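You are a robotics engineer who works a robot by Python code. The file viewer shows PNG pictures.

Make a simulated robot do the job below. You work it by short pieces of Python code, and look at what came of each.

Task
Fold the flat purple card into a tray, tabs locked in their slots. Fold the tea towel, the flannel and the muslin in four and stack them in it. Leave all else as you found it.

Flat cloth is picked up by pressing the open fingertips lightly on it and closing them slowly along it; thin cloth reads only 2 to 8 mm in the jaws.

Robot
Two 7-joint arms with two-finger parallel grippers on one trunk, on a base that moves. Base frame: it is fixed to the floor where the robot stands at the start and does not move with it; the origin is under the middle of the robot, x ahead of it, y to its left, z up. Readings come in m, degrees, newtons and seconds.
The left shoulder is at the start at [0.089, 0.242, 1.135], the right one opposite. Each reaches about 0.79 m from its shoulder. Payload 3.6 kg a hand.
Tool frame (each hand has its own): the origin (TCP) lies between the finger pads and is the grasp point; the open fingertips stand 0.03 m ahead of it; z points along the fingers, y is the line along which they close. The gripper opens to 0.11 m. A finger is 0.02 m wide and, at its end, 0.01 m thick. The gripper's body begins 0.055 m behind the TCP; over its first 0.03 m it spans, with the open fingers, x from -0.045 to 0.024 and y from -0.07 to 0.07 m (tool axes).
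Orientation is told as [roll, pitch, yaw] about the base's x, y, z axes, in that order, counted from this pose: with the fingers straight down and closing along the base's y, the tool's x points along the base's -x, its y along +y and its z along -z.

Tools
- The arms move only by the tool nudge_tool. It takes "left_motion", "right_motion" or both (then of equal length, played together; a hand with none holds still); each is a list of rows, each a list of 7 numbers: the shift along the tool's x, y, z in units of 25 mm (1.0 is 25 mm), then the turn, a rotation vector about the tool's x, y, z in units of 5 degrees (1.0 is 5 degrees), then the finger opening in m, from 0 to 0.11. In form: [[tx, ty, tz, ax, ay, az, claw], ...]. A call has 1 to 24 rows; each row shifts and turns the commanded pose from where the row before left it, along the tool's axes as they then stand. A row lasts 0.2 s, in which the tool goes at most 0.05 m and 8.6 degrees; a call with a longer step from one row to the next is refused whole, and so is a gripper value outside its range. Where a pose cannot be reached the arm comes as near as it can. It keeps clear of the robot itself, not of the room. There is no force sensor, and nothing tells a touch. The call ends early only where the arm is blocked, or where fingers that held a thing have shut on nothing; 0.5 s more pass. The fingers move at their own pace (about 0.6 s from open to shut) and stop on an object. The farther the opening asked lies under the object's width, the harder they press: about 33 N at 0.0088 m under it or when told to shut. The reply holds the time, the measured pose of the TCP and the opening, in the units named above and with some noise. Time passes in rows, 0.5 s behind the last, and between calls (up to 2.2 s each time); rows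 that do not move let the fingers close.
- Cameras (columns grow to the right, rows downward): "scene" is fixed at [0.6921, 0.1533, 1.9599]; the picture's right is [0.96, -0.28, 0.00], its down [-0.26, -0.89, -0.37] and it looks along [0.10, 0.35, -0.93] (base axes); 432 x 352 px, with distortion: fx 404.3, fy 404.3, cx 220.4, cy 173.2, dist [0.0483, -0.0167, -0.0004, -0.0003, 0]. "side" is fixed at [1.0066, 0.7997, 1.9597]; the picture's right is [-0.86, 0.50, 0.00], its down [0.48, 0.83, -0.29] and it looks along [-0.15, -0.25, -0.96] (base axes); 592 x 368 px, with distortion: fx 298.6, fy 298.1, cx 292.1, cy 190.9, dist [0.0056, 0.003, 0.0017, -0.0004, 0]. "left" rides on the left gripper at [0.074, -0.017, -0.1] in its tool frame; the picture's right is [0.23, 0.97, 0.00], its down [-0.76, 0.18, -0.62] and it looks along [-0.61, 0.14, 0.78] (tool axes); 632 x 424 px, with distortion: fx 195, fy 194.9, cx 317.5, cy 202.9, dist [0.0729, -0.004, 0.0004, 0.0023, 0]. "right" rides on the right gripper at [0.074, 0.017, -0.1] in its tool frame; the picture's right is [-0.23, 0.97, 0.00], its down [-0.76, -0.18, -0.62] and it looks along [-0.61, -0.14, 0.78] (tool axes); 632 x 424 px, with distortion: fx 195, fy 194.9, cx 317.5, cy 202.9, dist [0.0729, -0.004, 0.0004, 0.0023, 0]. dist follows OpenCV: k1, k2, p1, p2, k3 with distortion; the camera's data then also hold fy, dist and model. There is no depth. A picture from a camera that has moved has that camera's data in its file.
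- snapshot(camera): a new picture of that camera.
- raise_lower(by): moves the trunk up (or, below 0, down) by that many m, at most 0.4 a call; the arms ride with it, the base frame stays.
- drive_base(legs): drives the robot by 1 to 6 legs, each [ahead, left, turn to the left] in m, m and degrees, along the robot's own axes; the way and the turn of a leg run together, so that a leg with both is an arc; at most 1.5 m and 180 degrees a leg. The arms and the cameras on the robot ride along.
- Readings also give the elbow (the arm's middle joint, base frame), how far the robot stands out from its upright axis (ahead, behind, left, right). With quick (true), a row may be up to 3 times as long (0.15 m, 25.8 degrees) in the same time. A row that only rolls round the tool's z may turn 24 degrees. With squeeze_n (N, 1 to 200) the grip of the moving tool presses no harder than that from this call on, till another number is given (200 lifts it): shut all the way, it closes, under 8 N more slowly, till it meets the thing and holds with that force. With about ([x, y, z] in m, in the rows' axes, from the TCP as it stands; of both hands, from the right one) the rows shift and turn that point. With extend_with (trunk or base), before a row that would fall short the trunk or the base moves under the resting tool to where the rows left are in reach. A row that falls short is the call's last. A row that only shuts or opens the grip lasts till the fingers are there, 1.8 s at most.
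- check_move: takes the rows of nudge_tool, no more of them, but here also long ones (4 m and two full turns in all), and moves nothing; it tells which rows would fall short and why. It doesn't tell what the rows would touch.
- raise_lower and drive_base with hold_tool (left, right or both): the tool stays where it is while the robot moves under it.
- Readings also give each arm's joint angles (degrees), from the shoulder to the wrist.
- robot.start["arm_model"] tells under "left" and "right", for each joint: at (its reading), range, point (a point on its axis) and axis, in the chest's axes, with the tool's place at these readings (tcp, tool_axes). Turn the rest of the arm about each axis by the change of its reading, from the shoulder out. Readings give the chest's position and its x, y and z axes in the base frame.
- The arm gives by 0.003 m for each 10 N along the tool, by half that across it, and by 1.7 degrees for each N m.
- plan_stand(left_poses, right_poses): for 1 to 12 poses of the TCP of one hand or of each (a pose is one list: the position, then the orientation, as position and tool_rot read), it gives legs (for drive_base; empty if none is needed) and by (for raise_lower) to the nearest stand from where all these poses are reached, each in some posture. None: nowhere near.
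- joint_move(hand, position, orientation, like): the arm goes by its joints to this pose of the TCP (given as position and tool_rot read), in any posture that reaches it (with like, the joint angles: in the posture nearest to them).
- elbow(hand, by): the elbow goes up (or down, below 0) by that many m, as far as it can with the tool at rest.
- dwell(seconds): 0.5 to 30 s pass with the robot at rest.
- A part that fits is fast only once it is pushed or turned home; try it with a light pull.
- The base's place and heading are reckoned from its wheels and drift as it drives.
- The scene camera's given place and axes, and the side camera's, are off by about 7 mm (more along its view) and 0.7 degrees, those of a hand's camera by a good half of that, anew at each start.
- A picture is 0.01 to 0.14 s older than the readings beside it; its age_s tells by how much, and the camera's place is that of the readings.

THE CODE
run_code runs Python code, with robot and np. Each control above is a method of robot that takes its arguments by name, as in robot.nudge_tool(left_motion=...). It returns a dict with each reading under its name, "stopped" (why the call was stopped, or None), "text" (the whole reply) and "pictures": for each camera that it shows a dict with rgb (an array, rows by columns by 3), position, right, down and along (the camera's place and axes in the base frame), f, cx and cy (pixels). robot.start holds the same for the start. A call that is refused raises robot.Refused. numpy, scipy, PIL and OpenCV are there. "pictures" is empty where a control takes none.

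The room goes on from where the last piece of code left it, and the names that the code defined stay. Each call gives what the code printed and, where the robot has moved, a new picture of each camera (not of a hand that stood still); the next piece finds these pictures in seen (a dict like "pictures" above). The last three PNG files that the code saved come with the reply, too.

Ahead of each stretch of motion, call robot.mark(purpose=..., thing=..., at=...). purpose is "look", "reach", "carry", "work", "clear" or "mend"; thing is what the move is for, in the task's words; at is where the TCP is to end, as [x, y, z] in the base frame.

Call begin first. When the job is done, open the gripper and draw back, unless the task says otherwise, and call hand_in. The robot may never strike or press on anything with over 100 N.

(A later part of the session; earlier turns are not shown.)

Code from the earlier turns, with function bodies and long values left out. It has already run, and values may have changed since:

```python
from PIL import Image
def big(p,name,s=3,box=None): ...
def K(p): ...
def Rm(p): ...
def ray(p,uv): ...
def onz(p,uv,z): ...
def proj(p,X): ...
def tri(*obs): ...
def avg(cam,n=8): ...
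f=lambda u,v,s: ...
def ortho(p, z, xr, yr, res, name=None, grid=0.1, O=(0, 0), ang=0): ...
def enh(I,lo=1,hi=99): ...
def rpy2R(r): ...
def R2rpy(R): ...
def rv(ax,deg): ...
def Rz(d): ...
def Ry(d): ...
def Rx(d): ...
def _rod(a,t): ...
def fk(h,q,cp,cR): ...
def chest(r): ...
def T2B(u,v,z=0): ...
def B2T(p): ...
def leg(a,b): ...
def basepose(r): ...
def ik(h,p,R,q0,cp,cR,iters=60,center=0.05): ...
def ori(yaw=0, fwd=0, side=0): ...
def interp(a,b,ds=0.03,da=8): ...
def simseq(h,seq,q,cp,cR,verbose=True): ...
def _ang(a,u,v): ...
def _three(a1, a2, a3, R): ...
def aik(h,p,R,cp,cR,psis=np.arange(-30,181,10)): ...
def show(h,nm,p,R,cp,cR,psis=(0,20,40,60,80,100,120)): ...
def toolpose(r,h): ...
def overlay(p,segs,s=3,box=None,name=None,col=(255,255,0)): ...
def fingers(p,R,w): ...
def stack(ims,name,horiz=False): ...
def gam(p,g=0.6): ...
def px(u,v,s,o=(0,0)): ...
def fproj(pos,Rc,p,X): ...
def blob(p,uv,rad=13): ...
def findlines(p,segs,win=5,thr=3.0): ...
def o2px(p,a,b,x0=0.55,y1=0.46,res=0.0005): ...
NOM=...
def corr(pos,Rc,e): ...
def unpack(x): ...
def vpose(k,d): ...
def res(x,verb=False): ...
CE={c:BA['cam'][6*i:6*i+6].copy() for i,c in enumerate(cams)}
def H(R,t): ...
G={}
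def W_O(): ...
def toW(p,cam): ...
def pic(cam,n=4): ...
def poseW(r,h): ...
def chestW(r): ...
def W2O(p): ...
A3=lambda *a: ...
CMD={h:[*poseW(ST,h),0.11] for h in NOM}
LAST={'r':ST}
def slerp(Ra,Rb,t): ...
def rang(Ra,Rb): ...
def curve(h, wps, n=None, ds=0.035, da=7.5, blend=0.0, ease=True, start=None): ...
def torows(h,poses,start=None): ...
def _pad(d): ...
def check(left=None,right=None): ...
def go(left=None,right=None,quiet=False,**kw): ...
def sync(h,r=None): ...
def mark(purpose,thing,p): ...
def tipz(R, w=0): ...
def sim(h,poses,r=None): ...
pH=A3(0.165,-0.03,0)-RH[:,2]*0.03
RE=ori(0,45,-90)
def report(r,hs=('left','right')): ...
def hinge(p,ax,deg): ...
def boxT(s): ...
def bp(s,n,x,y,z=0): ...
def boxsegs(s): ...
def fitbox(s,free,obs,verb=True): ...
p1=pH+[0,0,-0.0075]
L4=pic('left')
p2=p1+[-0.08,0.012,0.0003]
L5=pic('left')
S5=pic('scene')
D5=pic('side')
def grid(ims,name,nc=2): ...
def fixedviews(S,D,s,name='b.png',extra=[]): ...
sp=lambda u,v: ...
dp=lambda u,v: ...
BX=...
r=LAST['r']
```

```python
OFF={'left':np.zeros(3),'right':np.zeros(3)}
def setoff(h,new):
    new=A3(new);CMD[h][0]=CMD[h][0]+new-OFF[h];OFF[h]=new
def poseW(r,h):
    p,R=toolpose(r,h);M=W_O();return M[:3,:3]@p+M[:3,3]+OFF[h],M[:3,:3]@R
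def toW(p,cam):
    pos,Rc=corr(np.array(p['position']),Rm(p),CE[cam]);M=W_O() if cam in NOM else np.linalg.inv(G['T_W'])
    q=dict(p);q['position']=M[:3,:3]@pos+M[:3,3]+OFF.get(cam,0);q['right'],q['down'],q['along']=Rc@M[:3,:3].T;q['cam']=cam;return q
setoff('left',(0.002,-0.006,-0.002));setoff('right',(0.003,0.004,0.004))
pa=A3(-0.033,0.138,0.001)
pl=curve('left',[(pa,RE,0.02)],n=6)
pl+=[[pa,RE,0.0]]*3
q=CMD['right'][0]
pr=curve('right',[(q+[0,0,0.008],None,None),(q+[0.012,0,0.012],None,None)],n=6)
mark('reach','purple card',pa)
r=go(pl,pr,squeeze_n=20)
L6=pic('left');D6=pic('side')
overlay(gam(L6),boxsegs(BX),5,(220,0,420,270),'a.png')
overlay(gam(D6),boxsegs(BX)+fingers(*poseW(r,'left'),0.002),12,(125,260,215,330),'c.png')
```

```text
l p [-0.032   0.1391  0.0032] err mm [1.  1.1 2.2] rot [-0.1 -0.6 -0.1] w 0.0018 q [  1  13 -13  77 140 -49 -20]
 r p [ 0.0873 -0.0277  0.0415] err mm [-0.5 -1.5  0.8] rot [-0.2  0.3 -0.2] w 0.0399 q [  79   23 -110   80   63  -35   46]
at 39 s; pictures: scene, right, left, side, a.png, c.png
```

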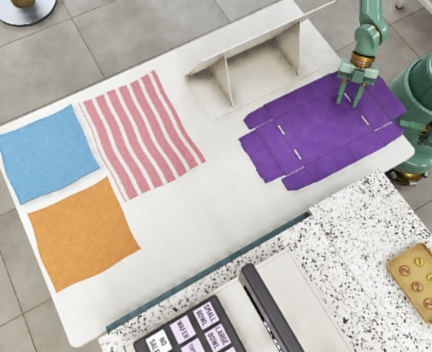

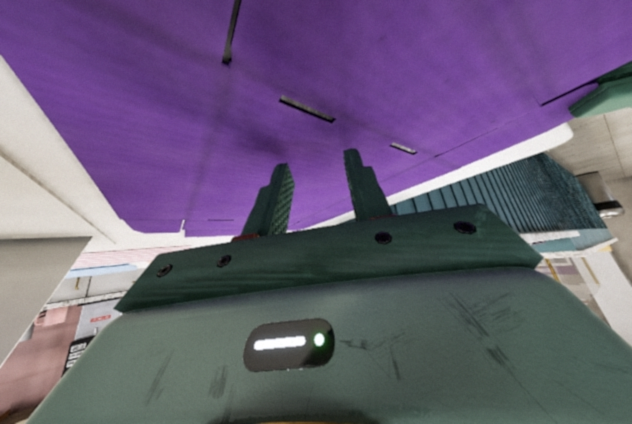

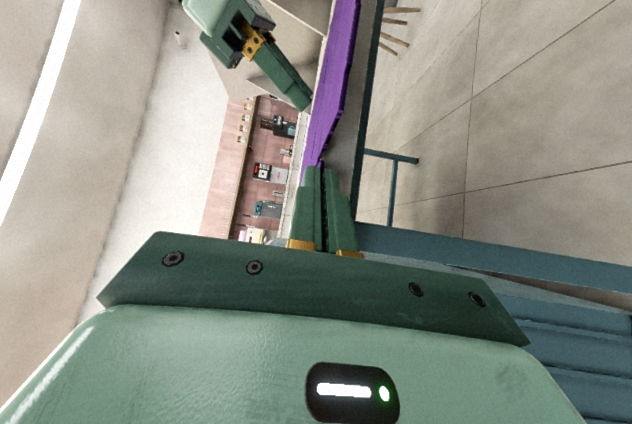

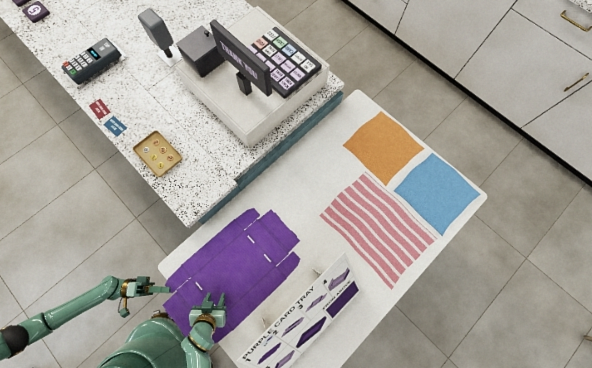

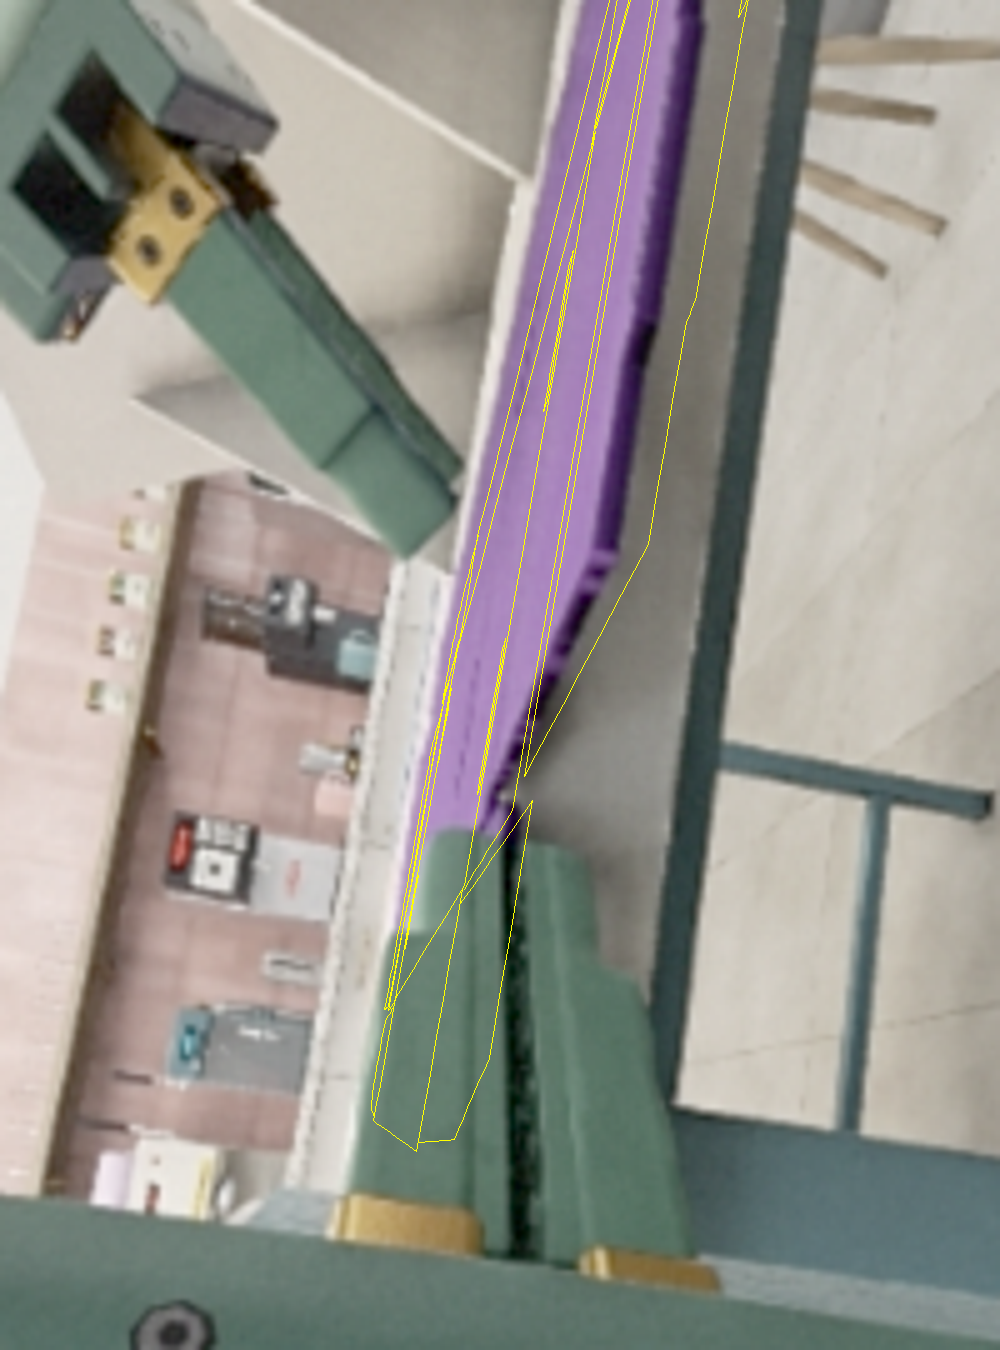

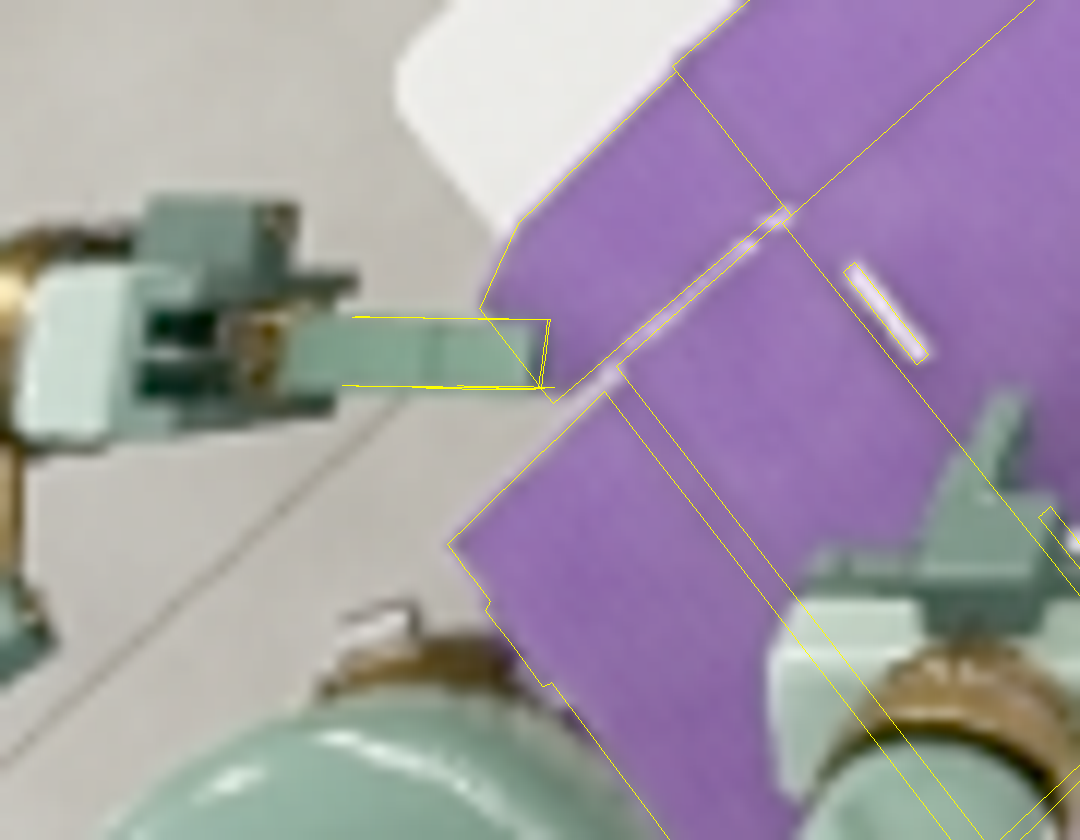

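```python
pb=pa+[-0.043,0.008,0.0015]
mark('work','purple card',pb)
r=go(left=curve('left',[(pb,Rz(1.1)@RE,0.0)],n=5))
q=CMD['right'][0].copy();q[2]=p2[2]+0.004+0.0003
pc=A3(-0.037,0.150,0.002)
pl=[[pb,Rz(1.1)@RE,0.016]]*2
pl+=curve('left',[(pc,RE,0.016)],n=4,start=pl[-1])
pr=curve('right',[(q,None,None)],n=3)
mark('reach','purple card',pc)
r=go(pl,pr)
L7=pic('left');D7=pic('side');S7=pic('scene')
BX=dict(x=0.153,y=0.016,z=0.001,yaw=0)
fixedviews(S7,D7,BX,extra=fingers(*poseW(r,'left'),0.016)+fingers(*poseW(r,'right'),0.04))
overlay(gam(L7),boxsegs(BX),5,(220,0,420,270),'a.png')
```

```text
l p [-0.0765  0.1474  0.0031] err mm [-0.5  1.4  0.6] rot [ 0.1 -0.2  0.1] w 0.0018 q [ -8  14 -11  85 140 -48 -21]
 l p [-0.0369  0.1512  0.003 ] err mm [0.1 1.2 1. ] rot [-0.1 -0.4  0.1] w 0.0159 q [  0  14 -13  78 142 -49 -20]
 r p [ 0.0872 -0.0267  0.0313] err mm [-0.6 -0.5  2.3] rot [-0.1  0.1 -0.2] w 0.0399 q [  77   22 -110   78   62  -34   46]
at 42 s; pictures: scene, right, left, side, b.png, a.png
```

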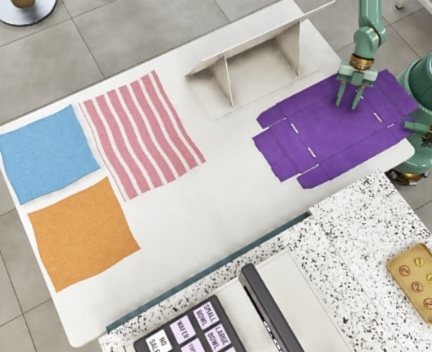

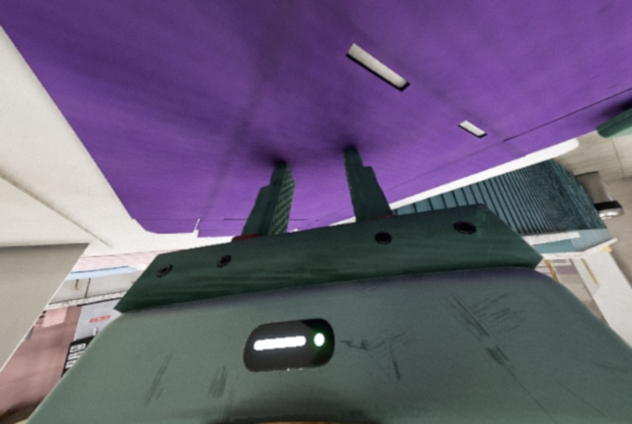

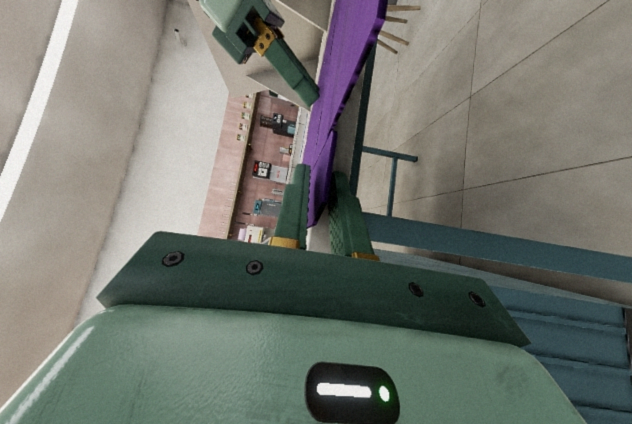

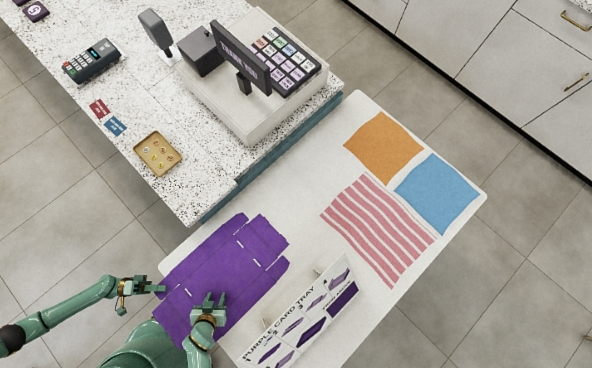

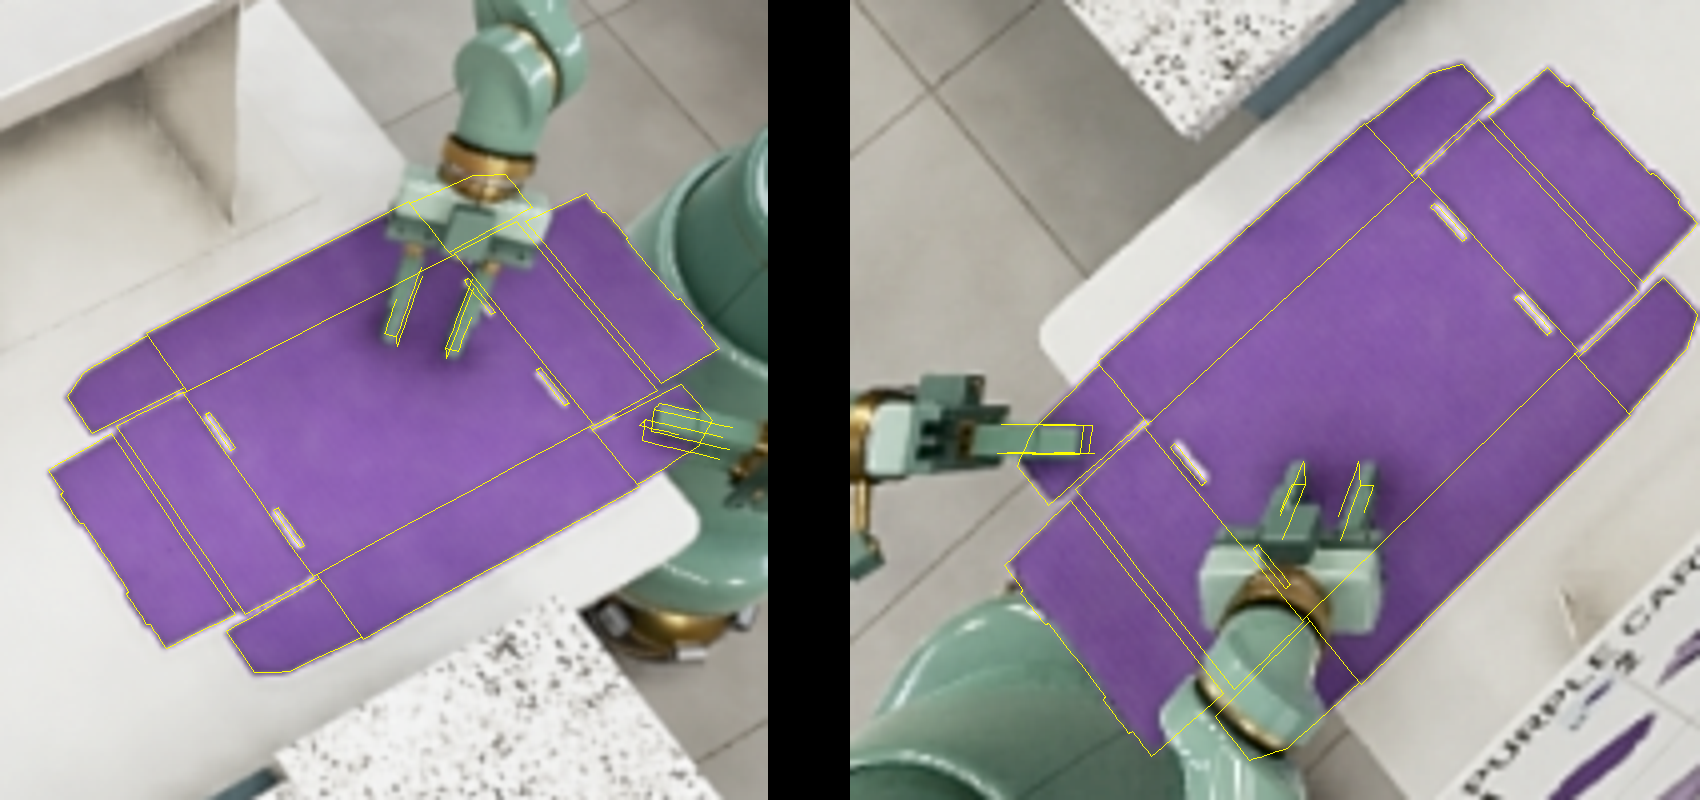

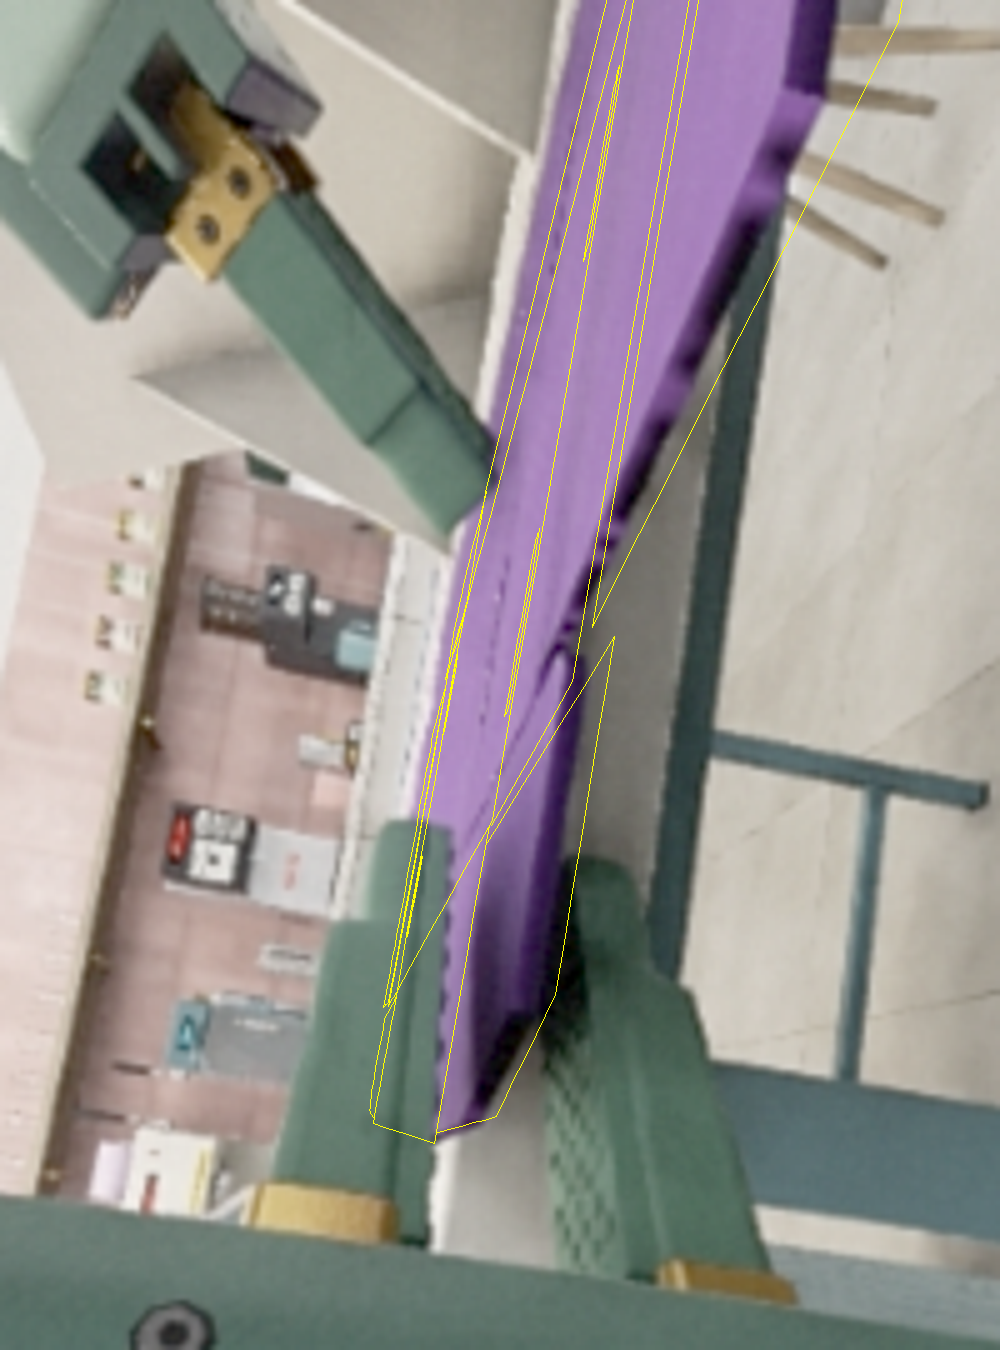

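```python
overlay(gam(L7,0.5),[],10,(290,90,380,235),'a.png')
overlay(gam(L7,0.5),[],10,(300,0,400,110),'b.png')
```

```text
at 42 s; pictures: a.png, b.png
```

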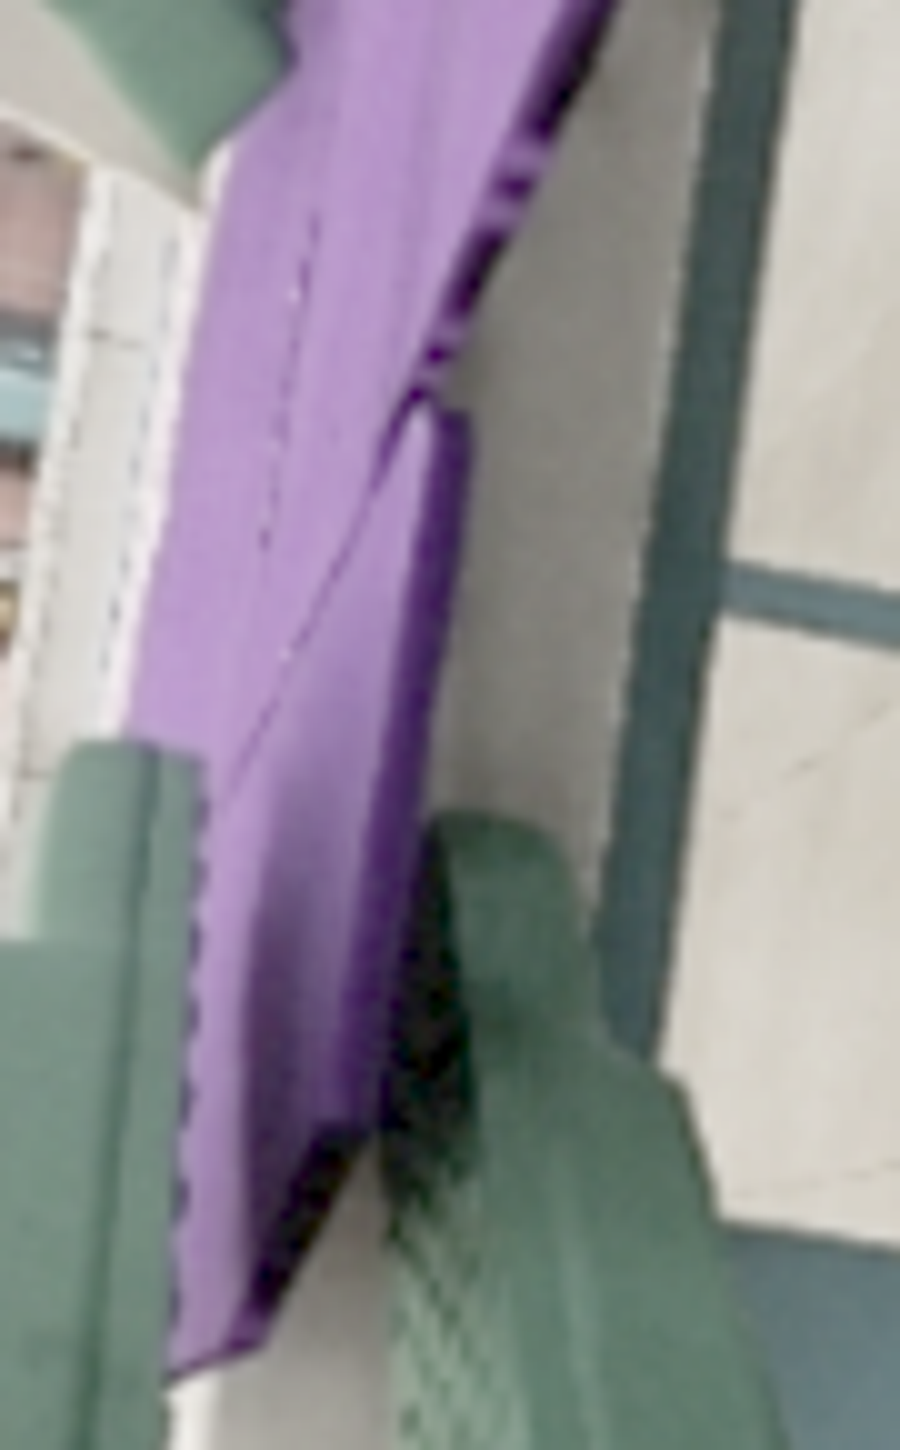

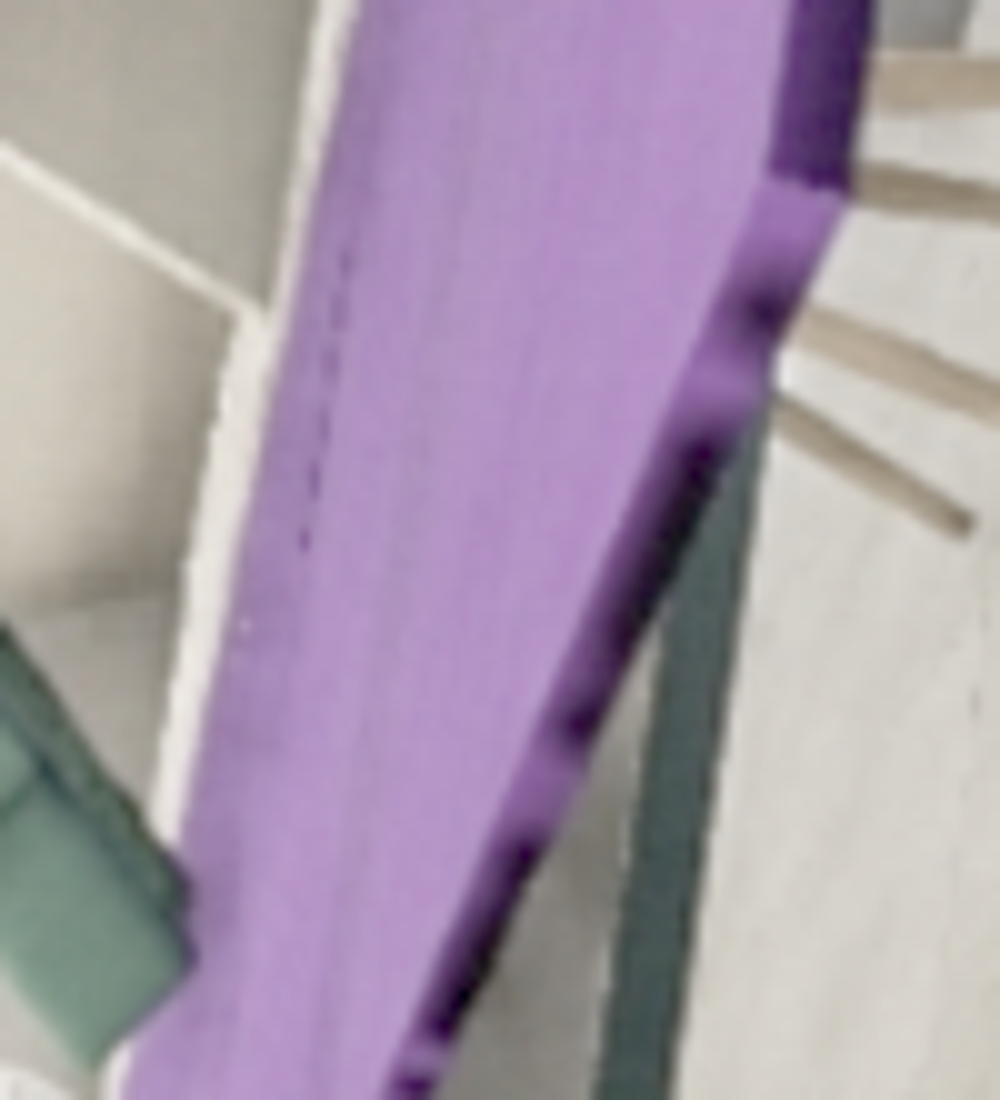

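```python
lp=lambda u,v:px(u,v,10,(290,90));lq=lambda u,v:px(u,v,10,(300,0))
obs=[(L7,('eLN',-.2165,.097),lp(430,405)),(L7,('eLN',-.2165,.135),lp(325,1120)),(L7,('eLN',-.193,.1475),lp(245,1335)),(L7,('iN',-.2635,.086),lq(770,172)),(L7,('base',-.1265,.0485),lp(288,385)),(L7,('base',-.1265,-.0485),lq(325,400))]
s=fitbox(BX,['x','y','z','oN','eLN'],obs)
s=fitbox(BX,['x','y','z'],obs)
def arc(p0,R0,c,ax,a0,a1,n,w):
    t=np.linspace(0,1,n+1)[1:];v=np.ones(n);v[0]=v[-1]=0.5;t=np.cumsum(v)/v.sum()
    return [[A3(c)+rv(ax,a0+(a1-a0)*x)@(p0-A3(c)) if abs(a0+(a1-a0)*x)>1e-9 else p0,rv(ax,a0+(a1-a0)*x)@R0 if abs(a0+(a1-a0)*x)>1e-9 else R0,w] for x in t]
cL=A3(0,0.1075,0.004);p0=pc+[0,0,0.001]
pl=arc(p0,RE,cL,(1,0,0),0,125,19,0.0)
sim('left',pl);check(pl)
```

```text
{'x': 0.1565, 'y': 0.0174, 'z': 0.0056, 'oN': 0.0361, 'eLN': -0.7095} res [ 1.3  1.   0.1 -0.9 -2.5  1.  -0.3  1.1  0.4 -1.9  2.4 -3.8]
{'x': 0.1566, 'y': 0.0173, 'z': 0.0052} res [ 0.   0.6 -1.2 -1.2 -3.1  0.8  1.1  1.5  0.8 -1.9  2.7 -3.6]
left [(-10, 130), (-10, 130), (-10, 130), (-10, 130), (-10, 130), (-10, 130), (-10, 130), (-10, 100), (-10, 110), (-10, 120), (-10, 120), (-10, 130), (-10, 130), (-10, 130), (-10, 130), (-10, 130), (-10, 130), (-10, 130), (-10, 130)]
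check 19 every row is in reach
at 42 s; pictures: scene, side
```

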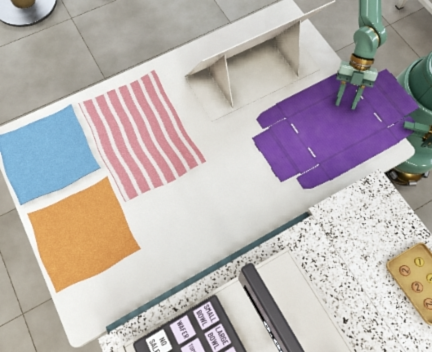

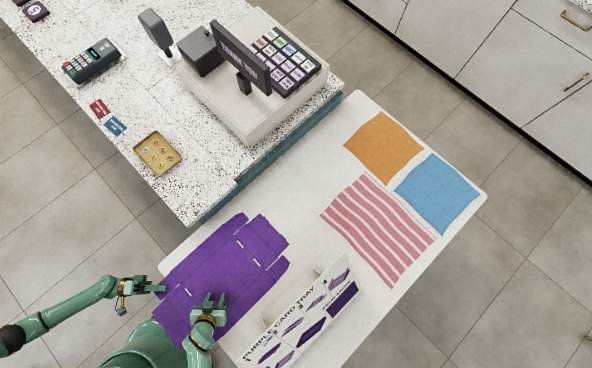

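```python
cL=A3(0,0.1078,0.0035)
pl=[[p0,RE,0.0]]*2+arc(p0,RE,cL,(1,0,0),0,72,11,0.0)
mark('work','purple card',pl[-1][0])
r=go(pl)
L8=pic('left');D8=pic('side');S8=pic('scene');R8=pic('right')
B2=dict(BX,wL=72)
fixedviews(S8,D8,B2,extra=fingers(*poseW(r,'left'),0.002))
stack([overlay(gam(L8),boxsegs(dict(B2,z=.004)),3,(100,0,500,270)),overlay(gam(R8),boxsegs(B2),3,(232,0,632,270))],'a.png')
```

```text
l p [-0.0375  0.1231  0.045 ] err mm [-0.5  1.8  1.5] rot [-0.1  0.   0.2] w 0.0024 q [ -1   8 -23 115  18 -68  51]
at 45 s; pictures: scene, left, side, b.png, a.png
```

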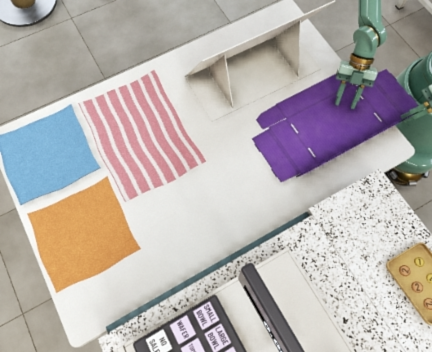

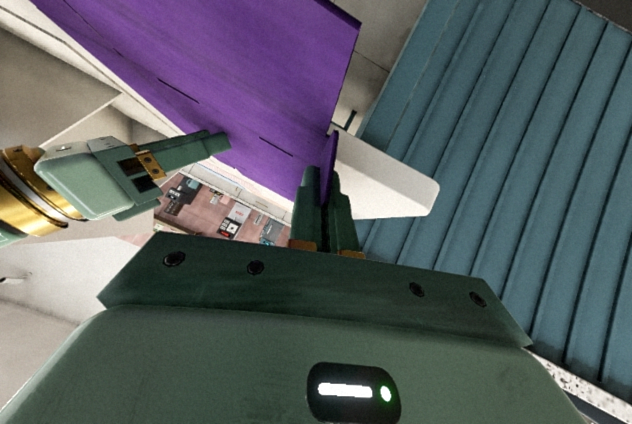

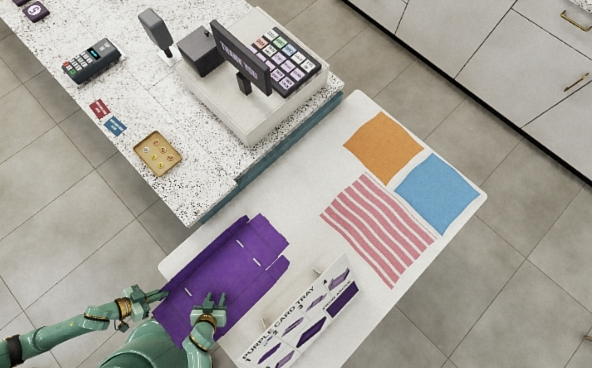

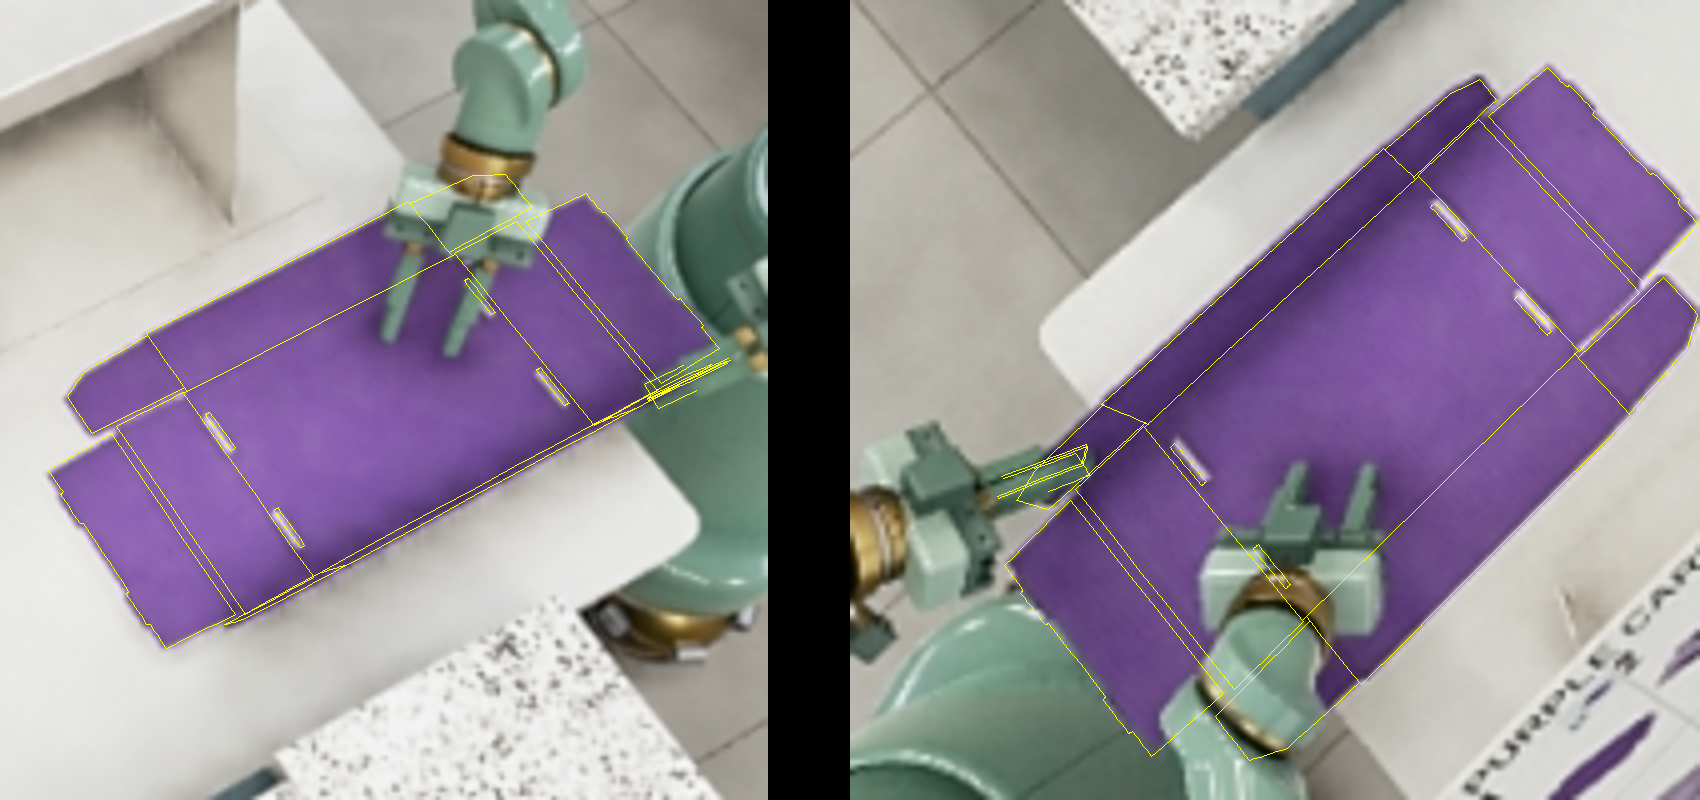

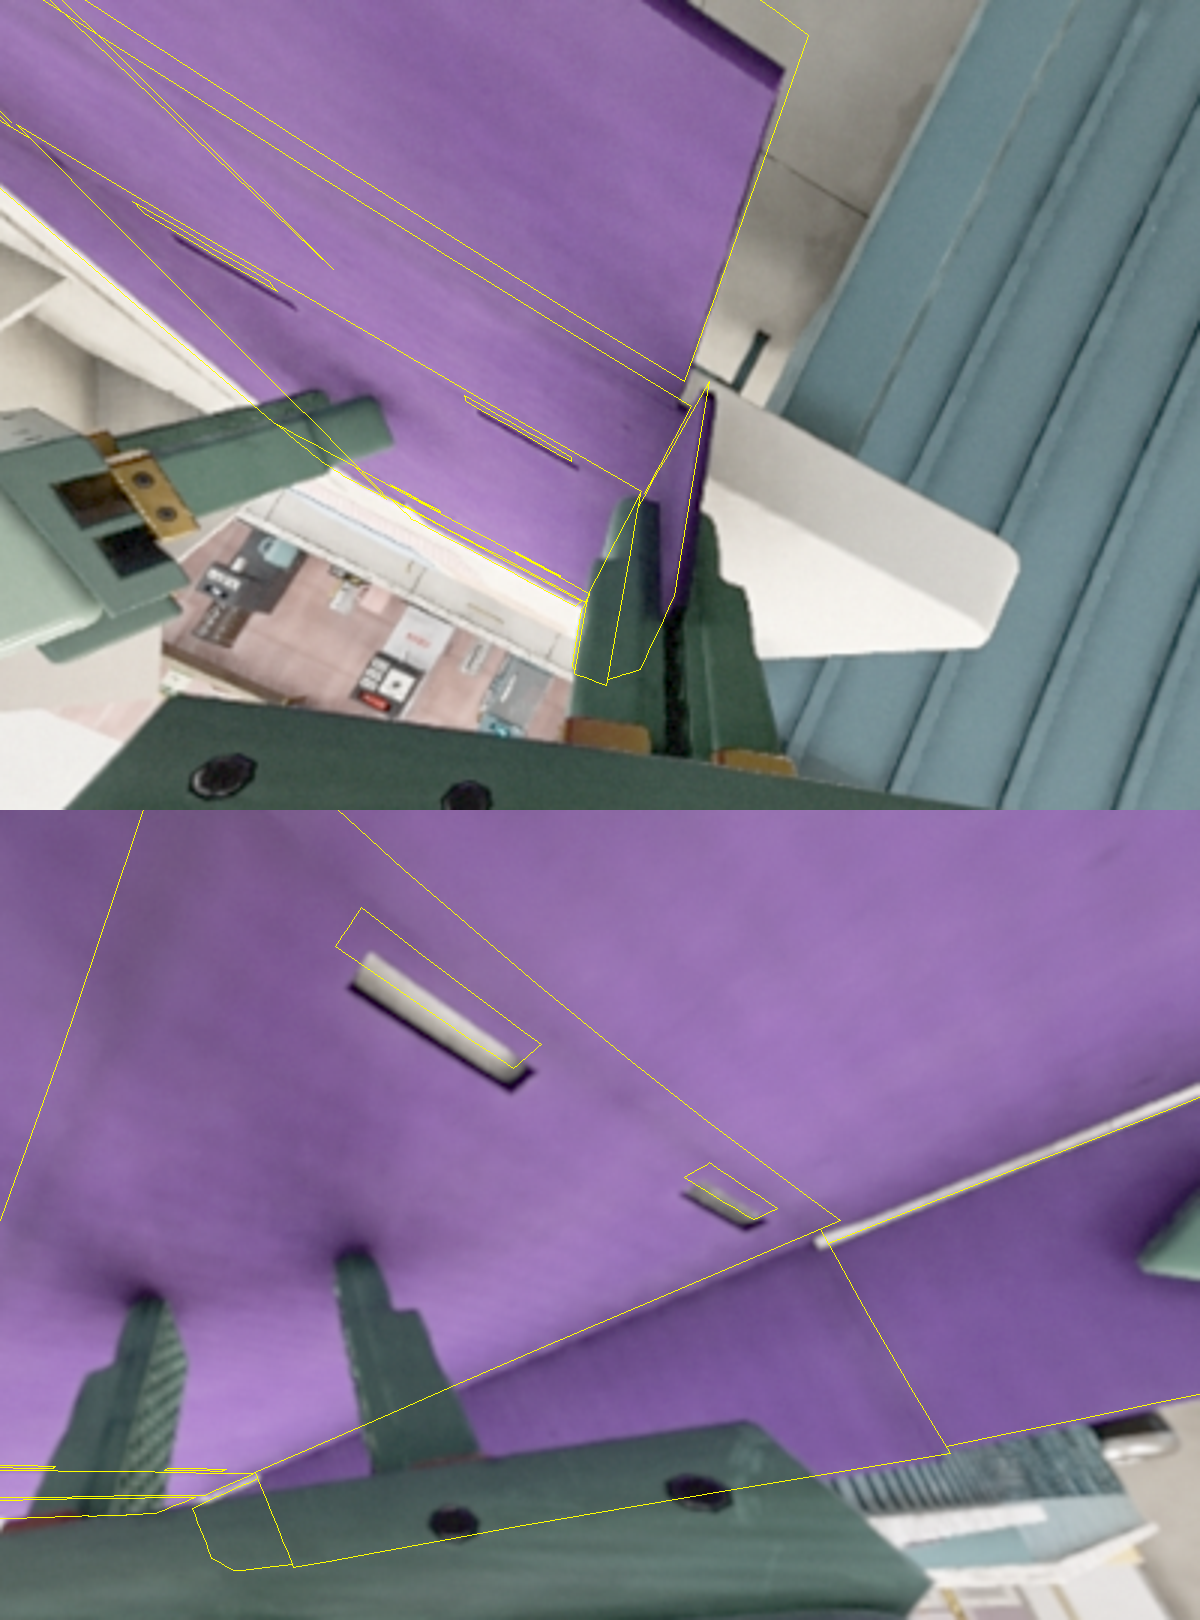

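```python
pl=arc(p0,RE,cL,(1,0,0),72,120,8,0.0);pl+=[pl[-1]]*2
pl+=arc(p0,RE,cL,(1,0,0),120,92,5,0.0)
pl+=[[pl[-1][0],pl[-1][1],0.04]]
mark('work','purple card',pl[-1][0])
r=go(pl)
L9=pic('left');D9=pic('side');S9=pic('scene');R9=pic('right')
B2=dict(BX,wL=90)
fixedviews(S9,D9,B2,extra=fingers(*poseW(r,'left'),0.04))
stack([overlay(gam(L9),boxsegs(dict(B2,z=.004)),3,(100,0,500,270)),overlay(gam(R9),boxsegs(B2),3,(232,0,632,270))],'a.png')
```

```text
l p [-0.037   0.1077  0.0468] err mm [0.  0.9 1.1] rot [-0.1 -0.3  0.2] w 0.0405 q [  2   2 -31 112   0 -81  52]
at 48 s; pictures: scene, left, side, b.png, a.png
```

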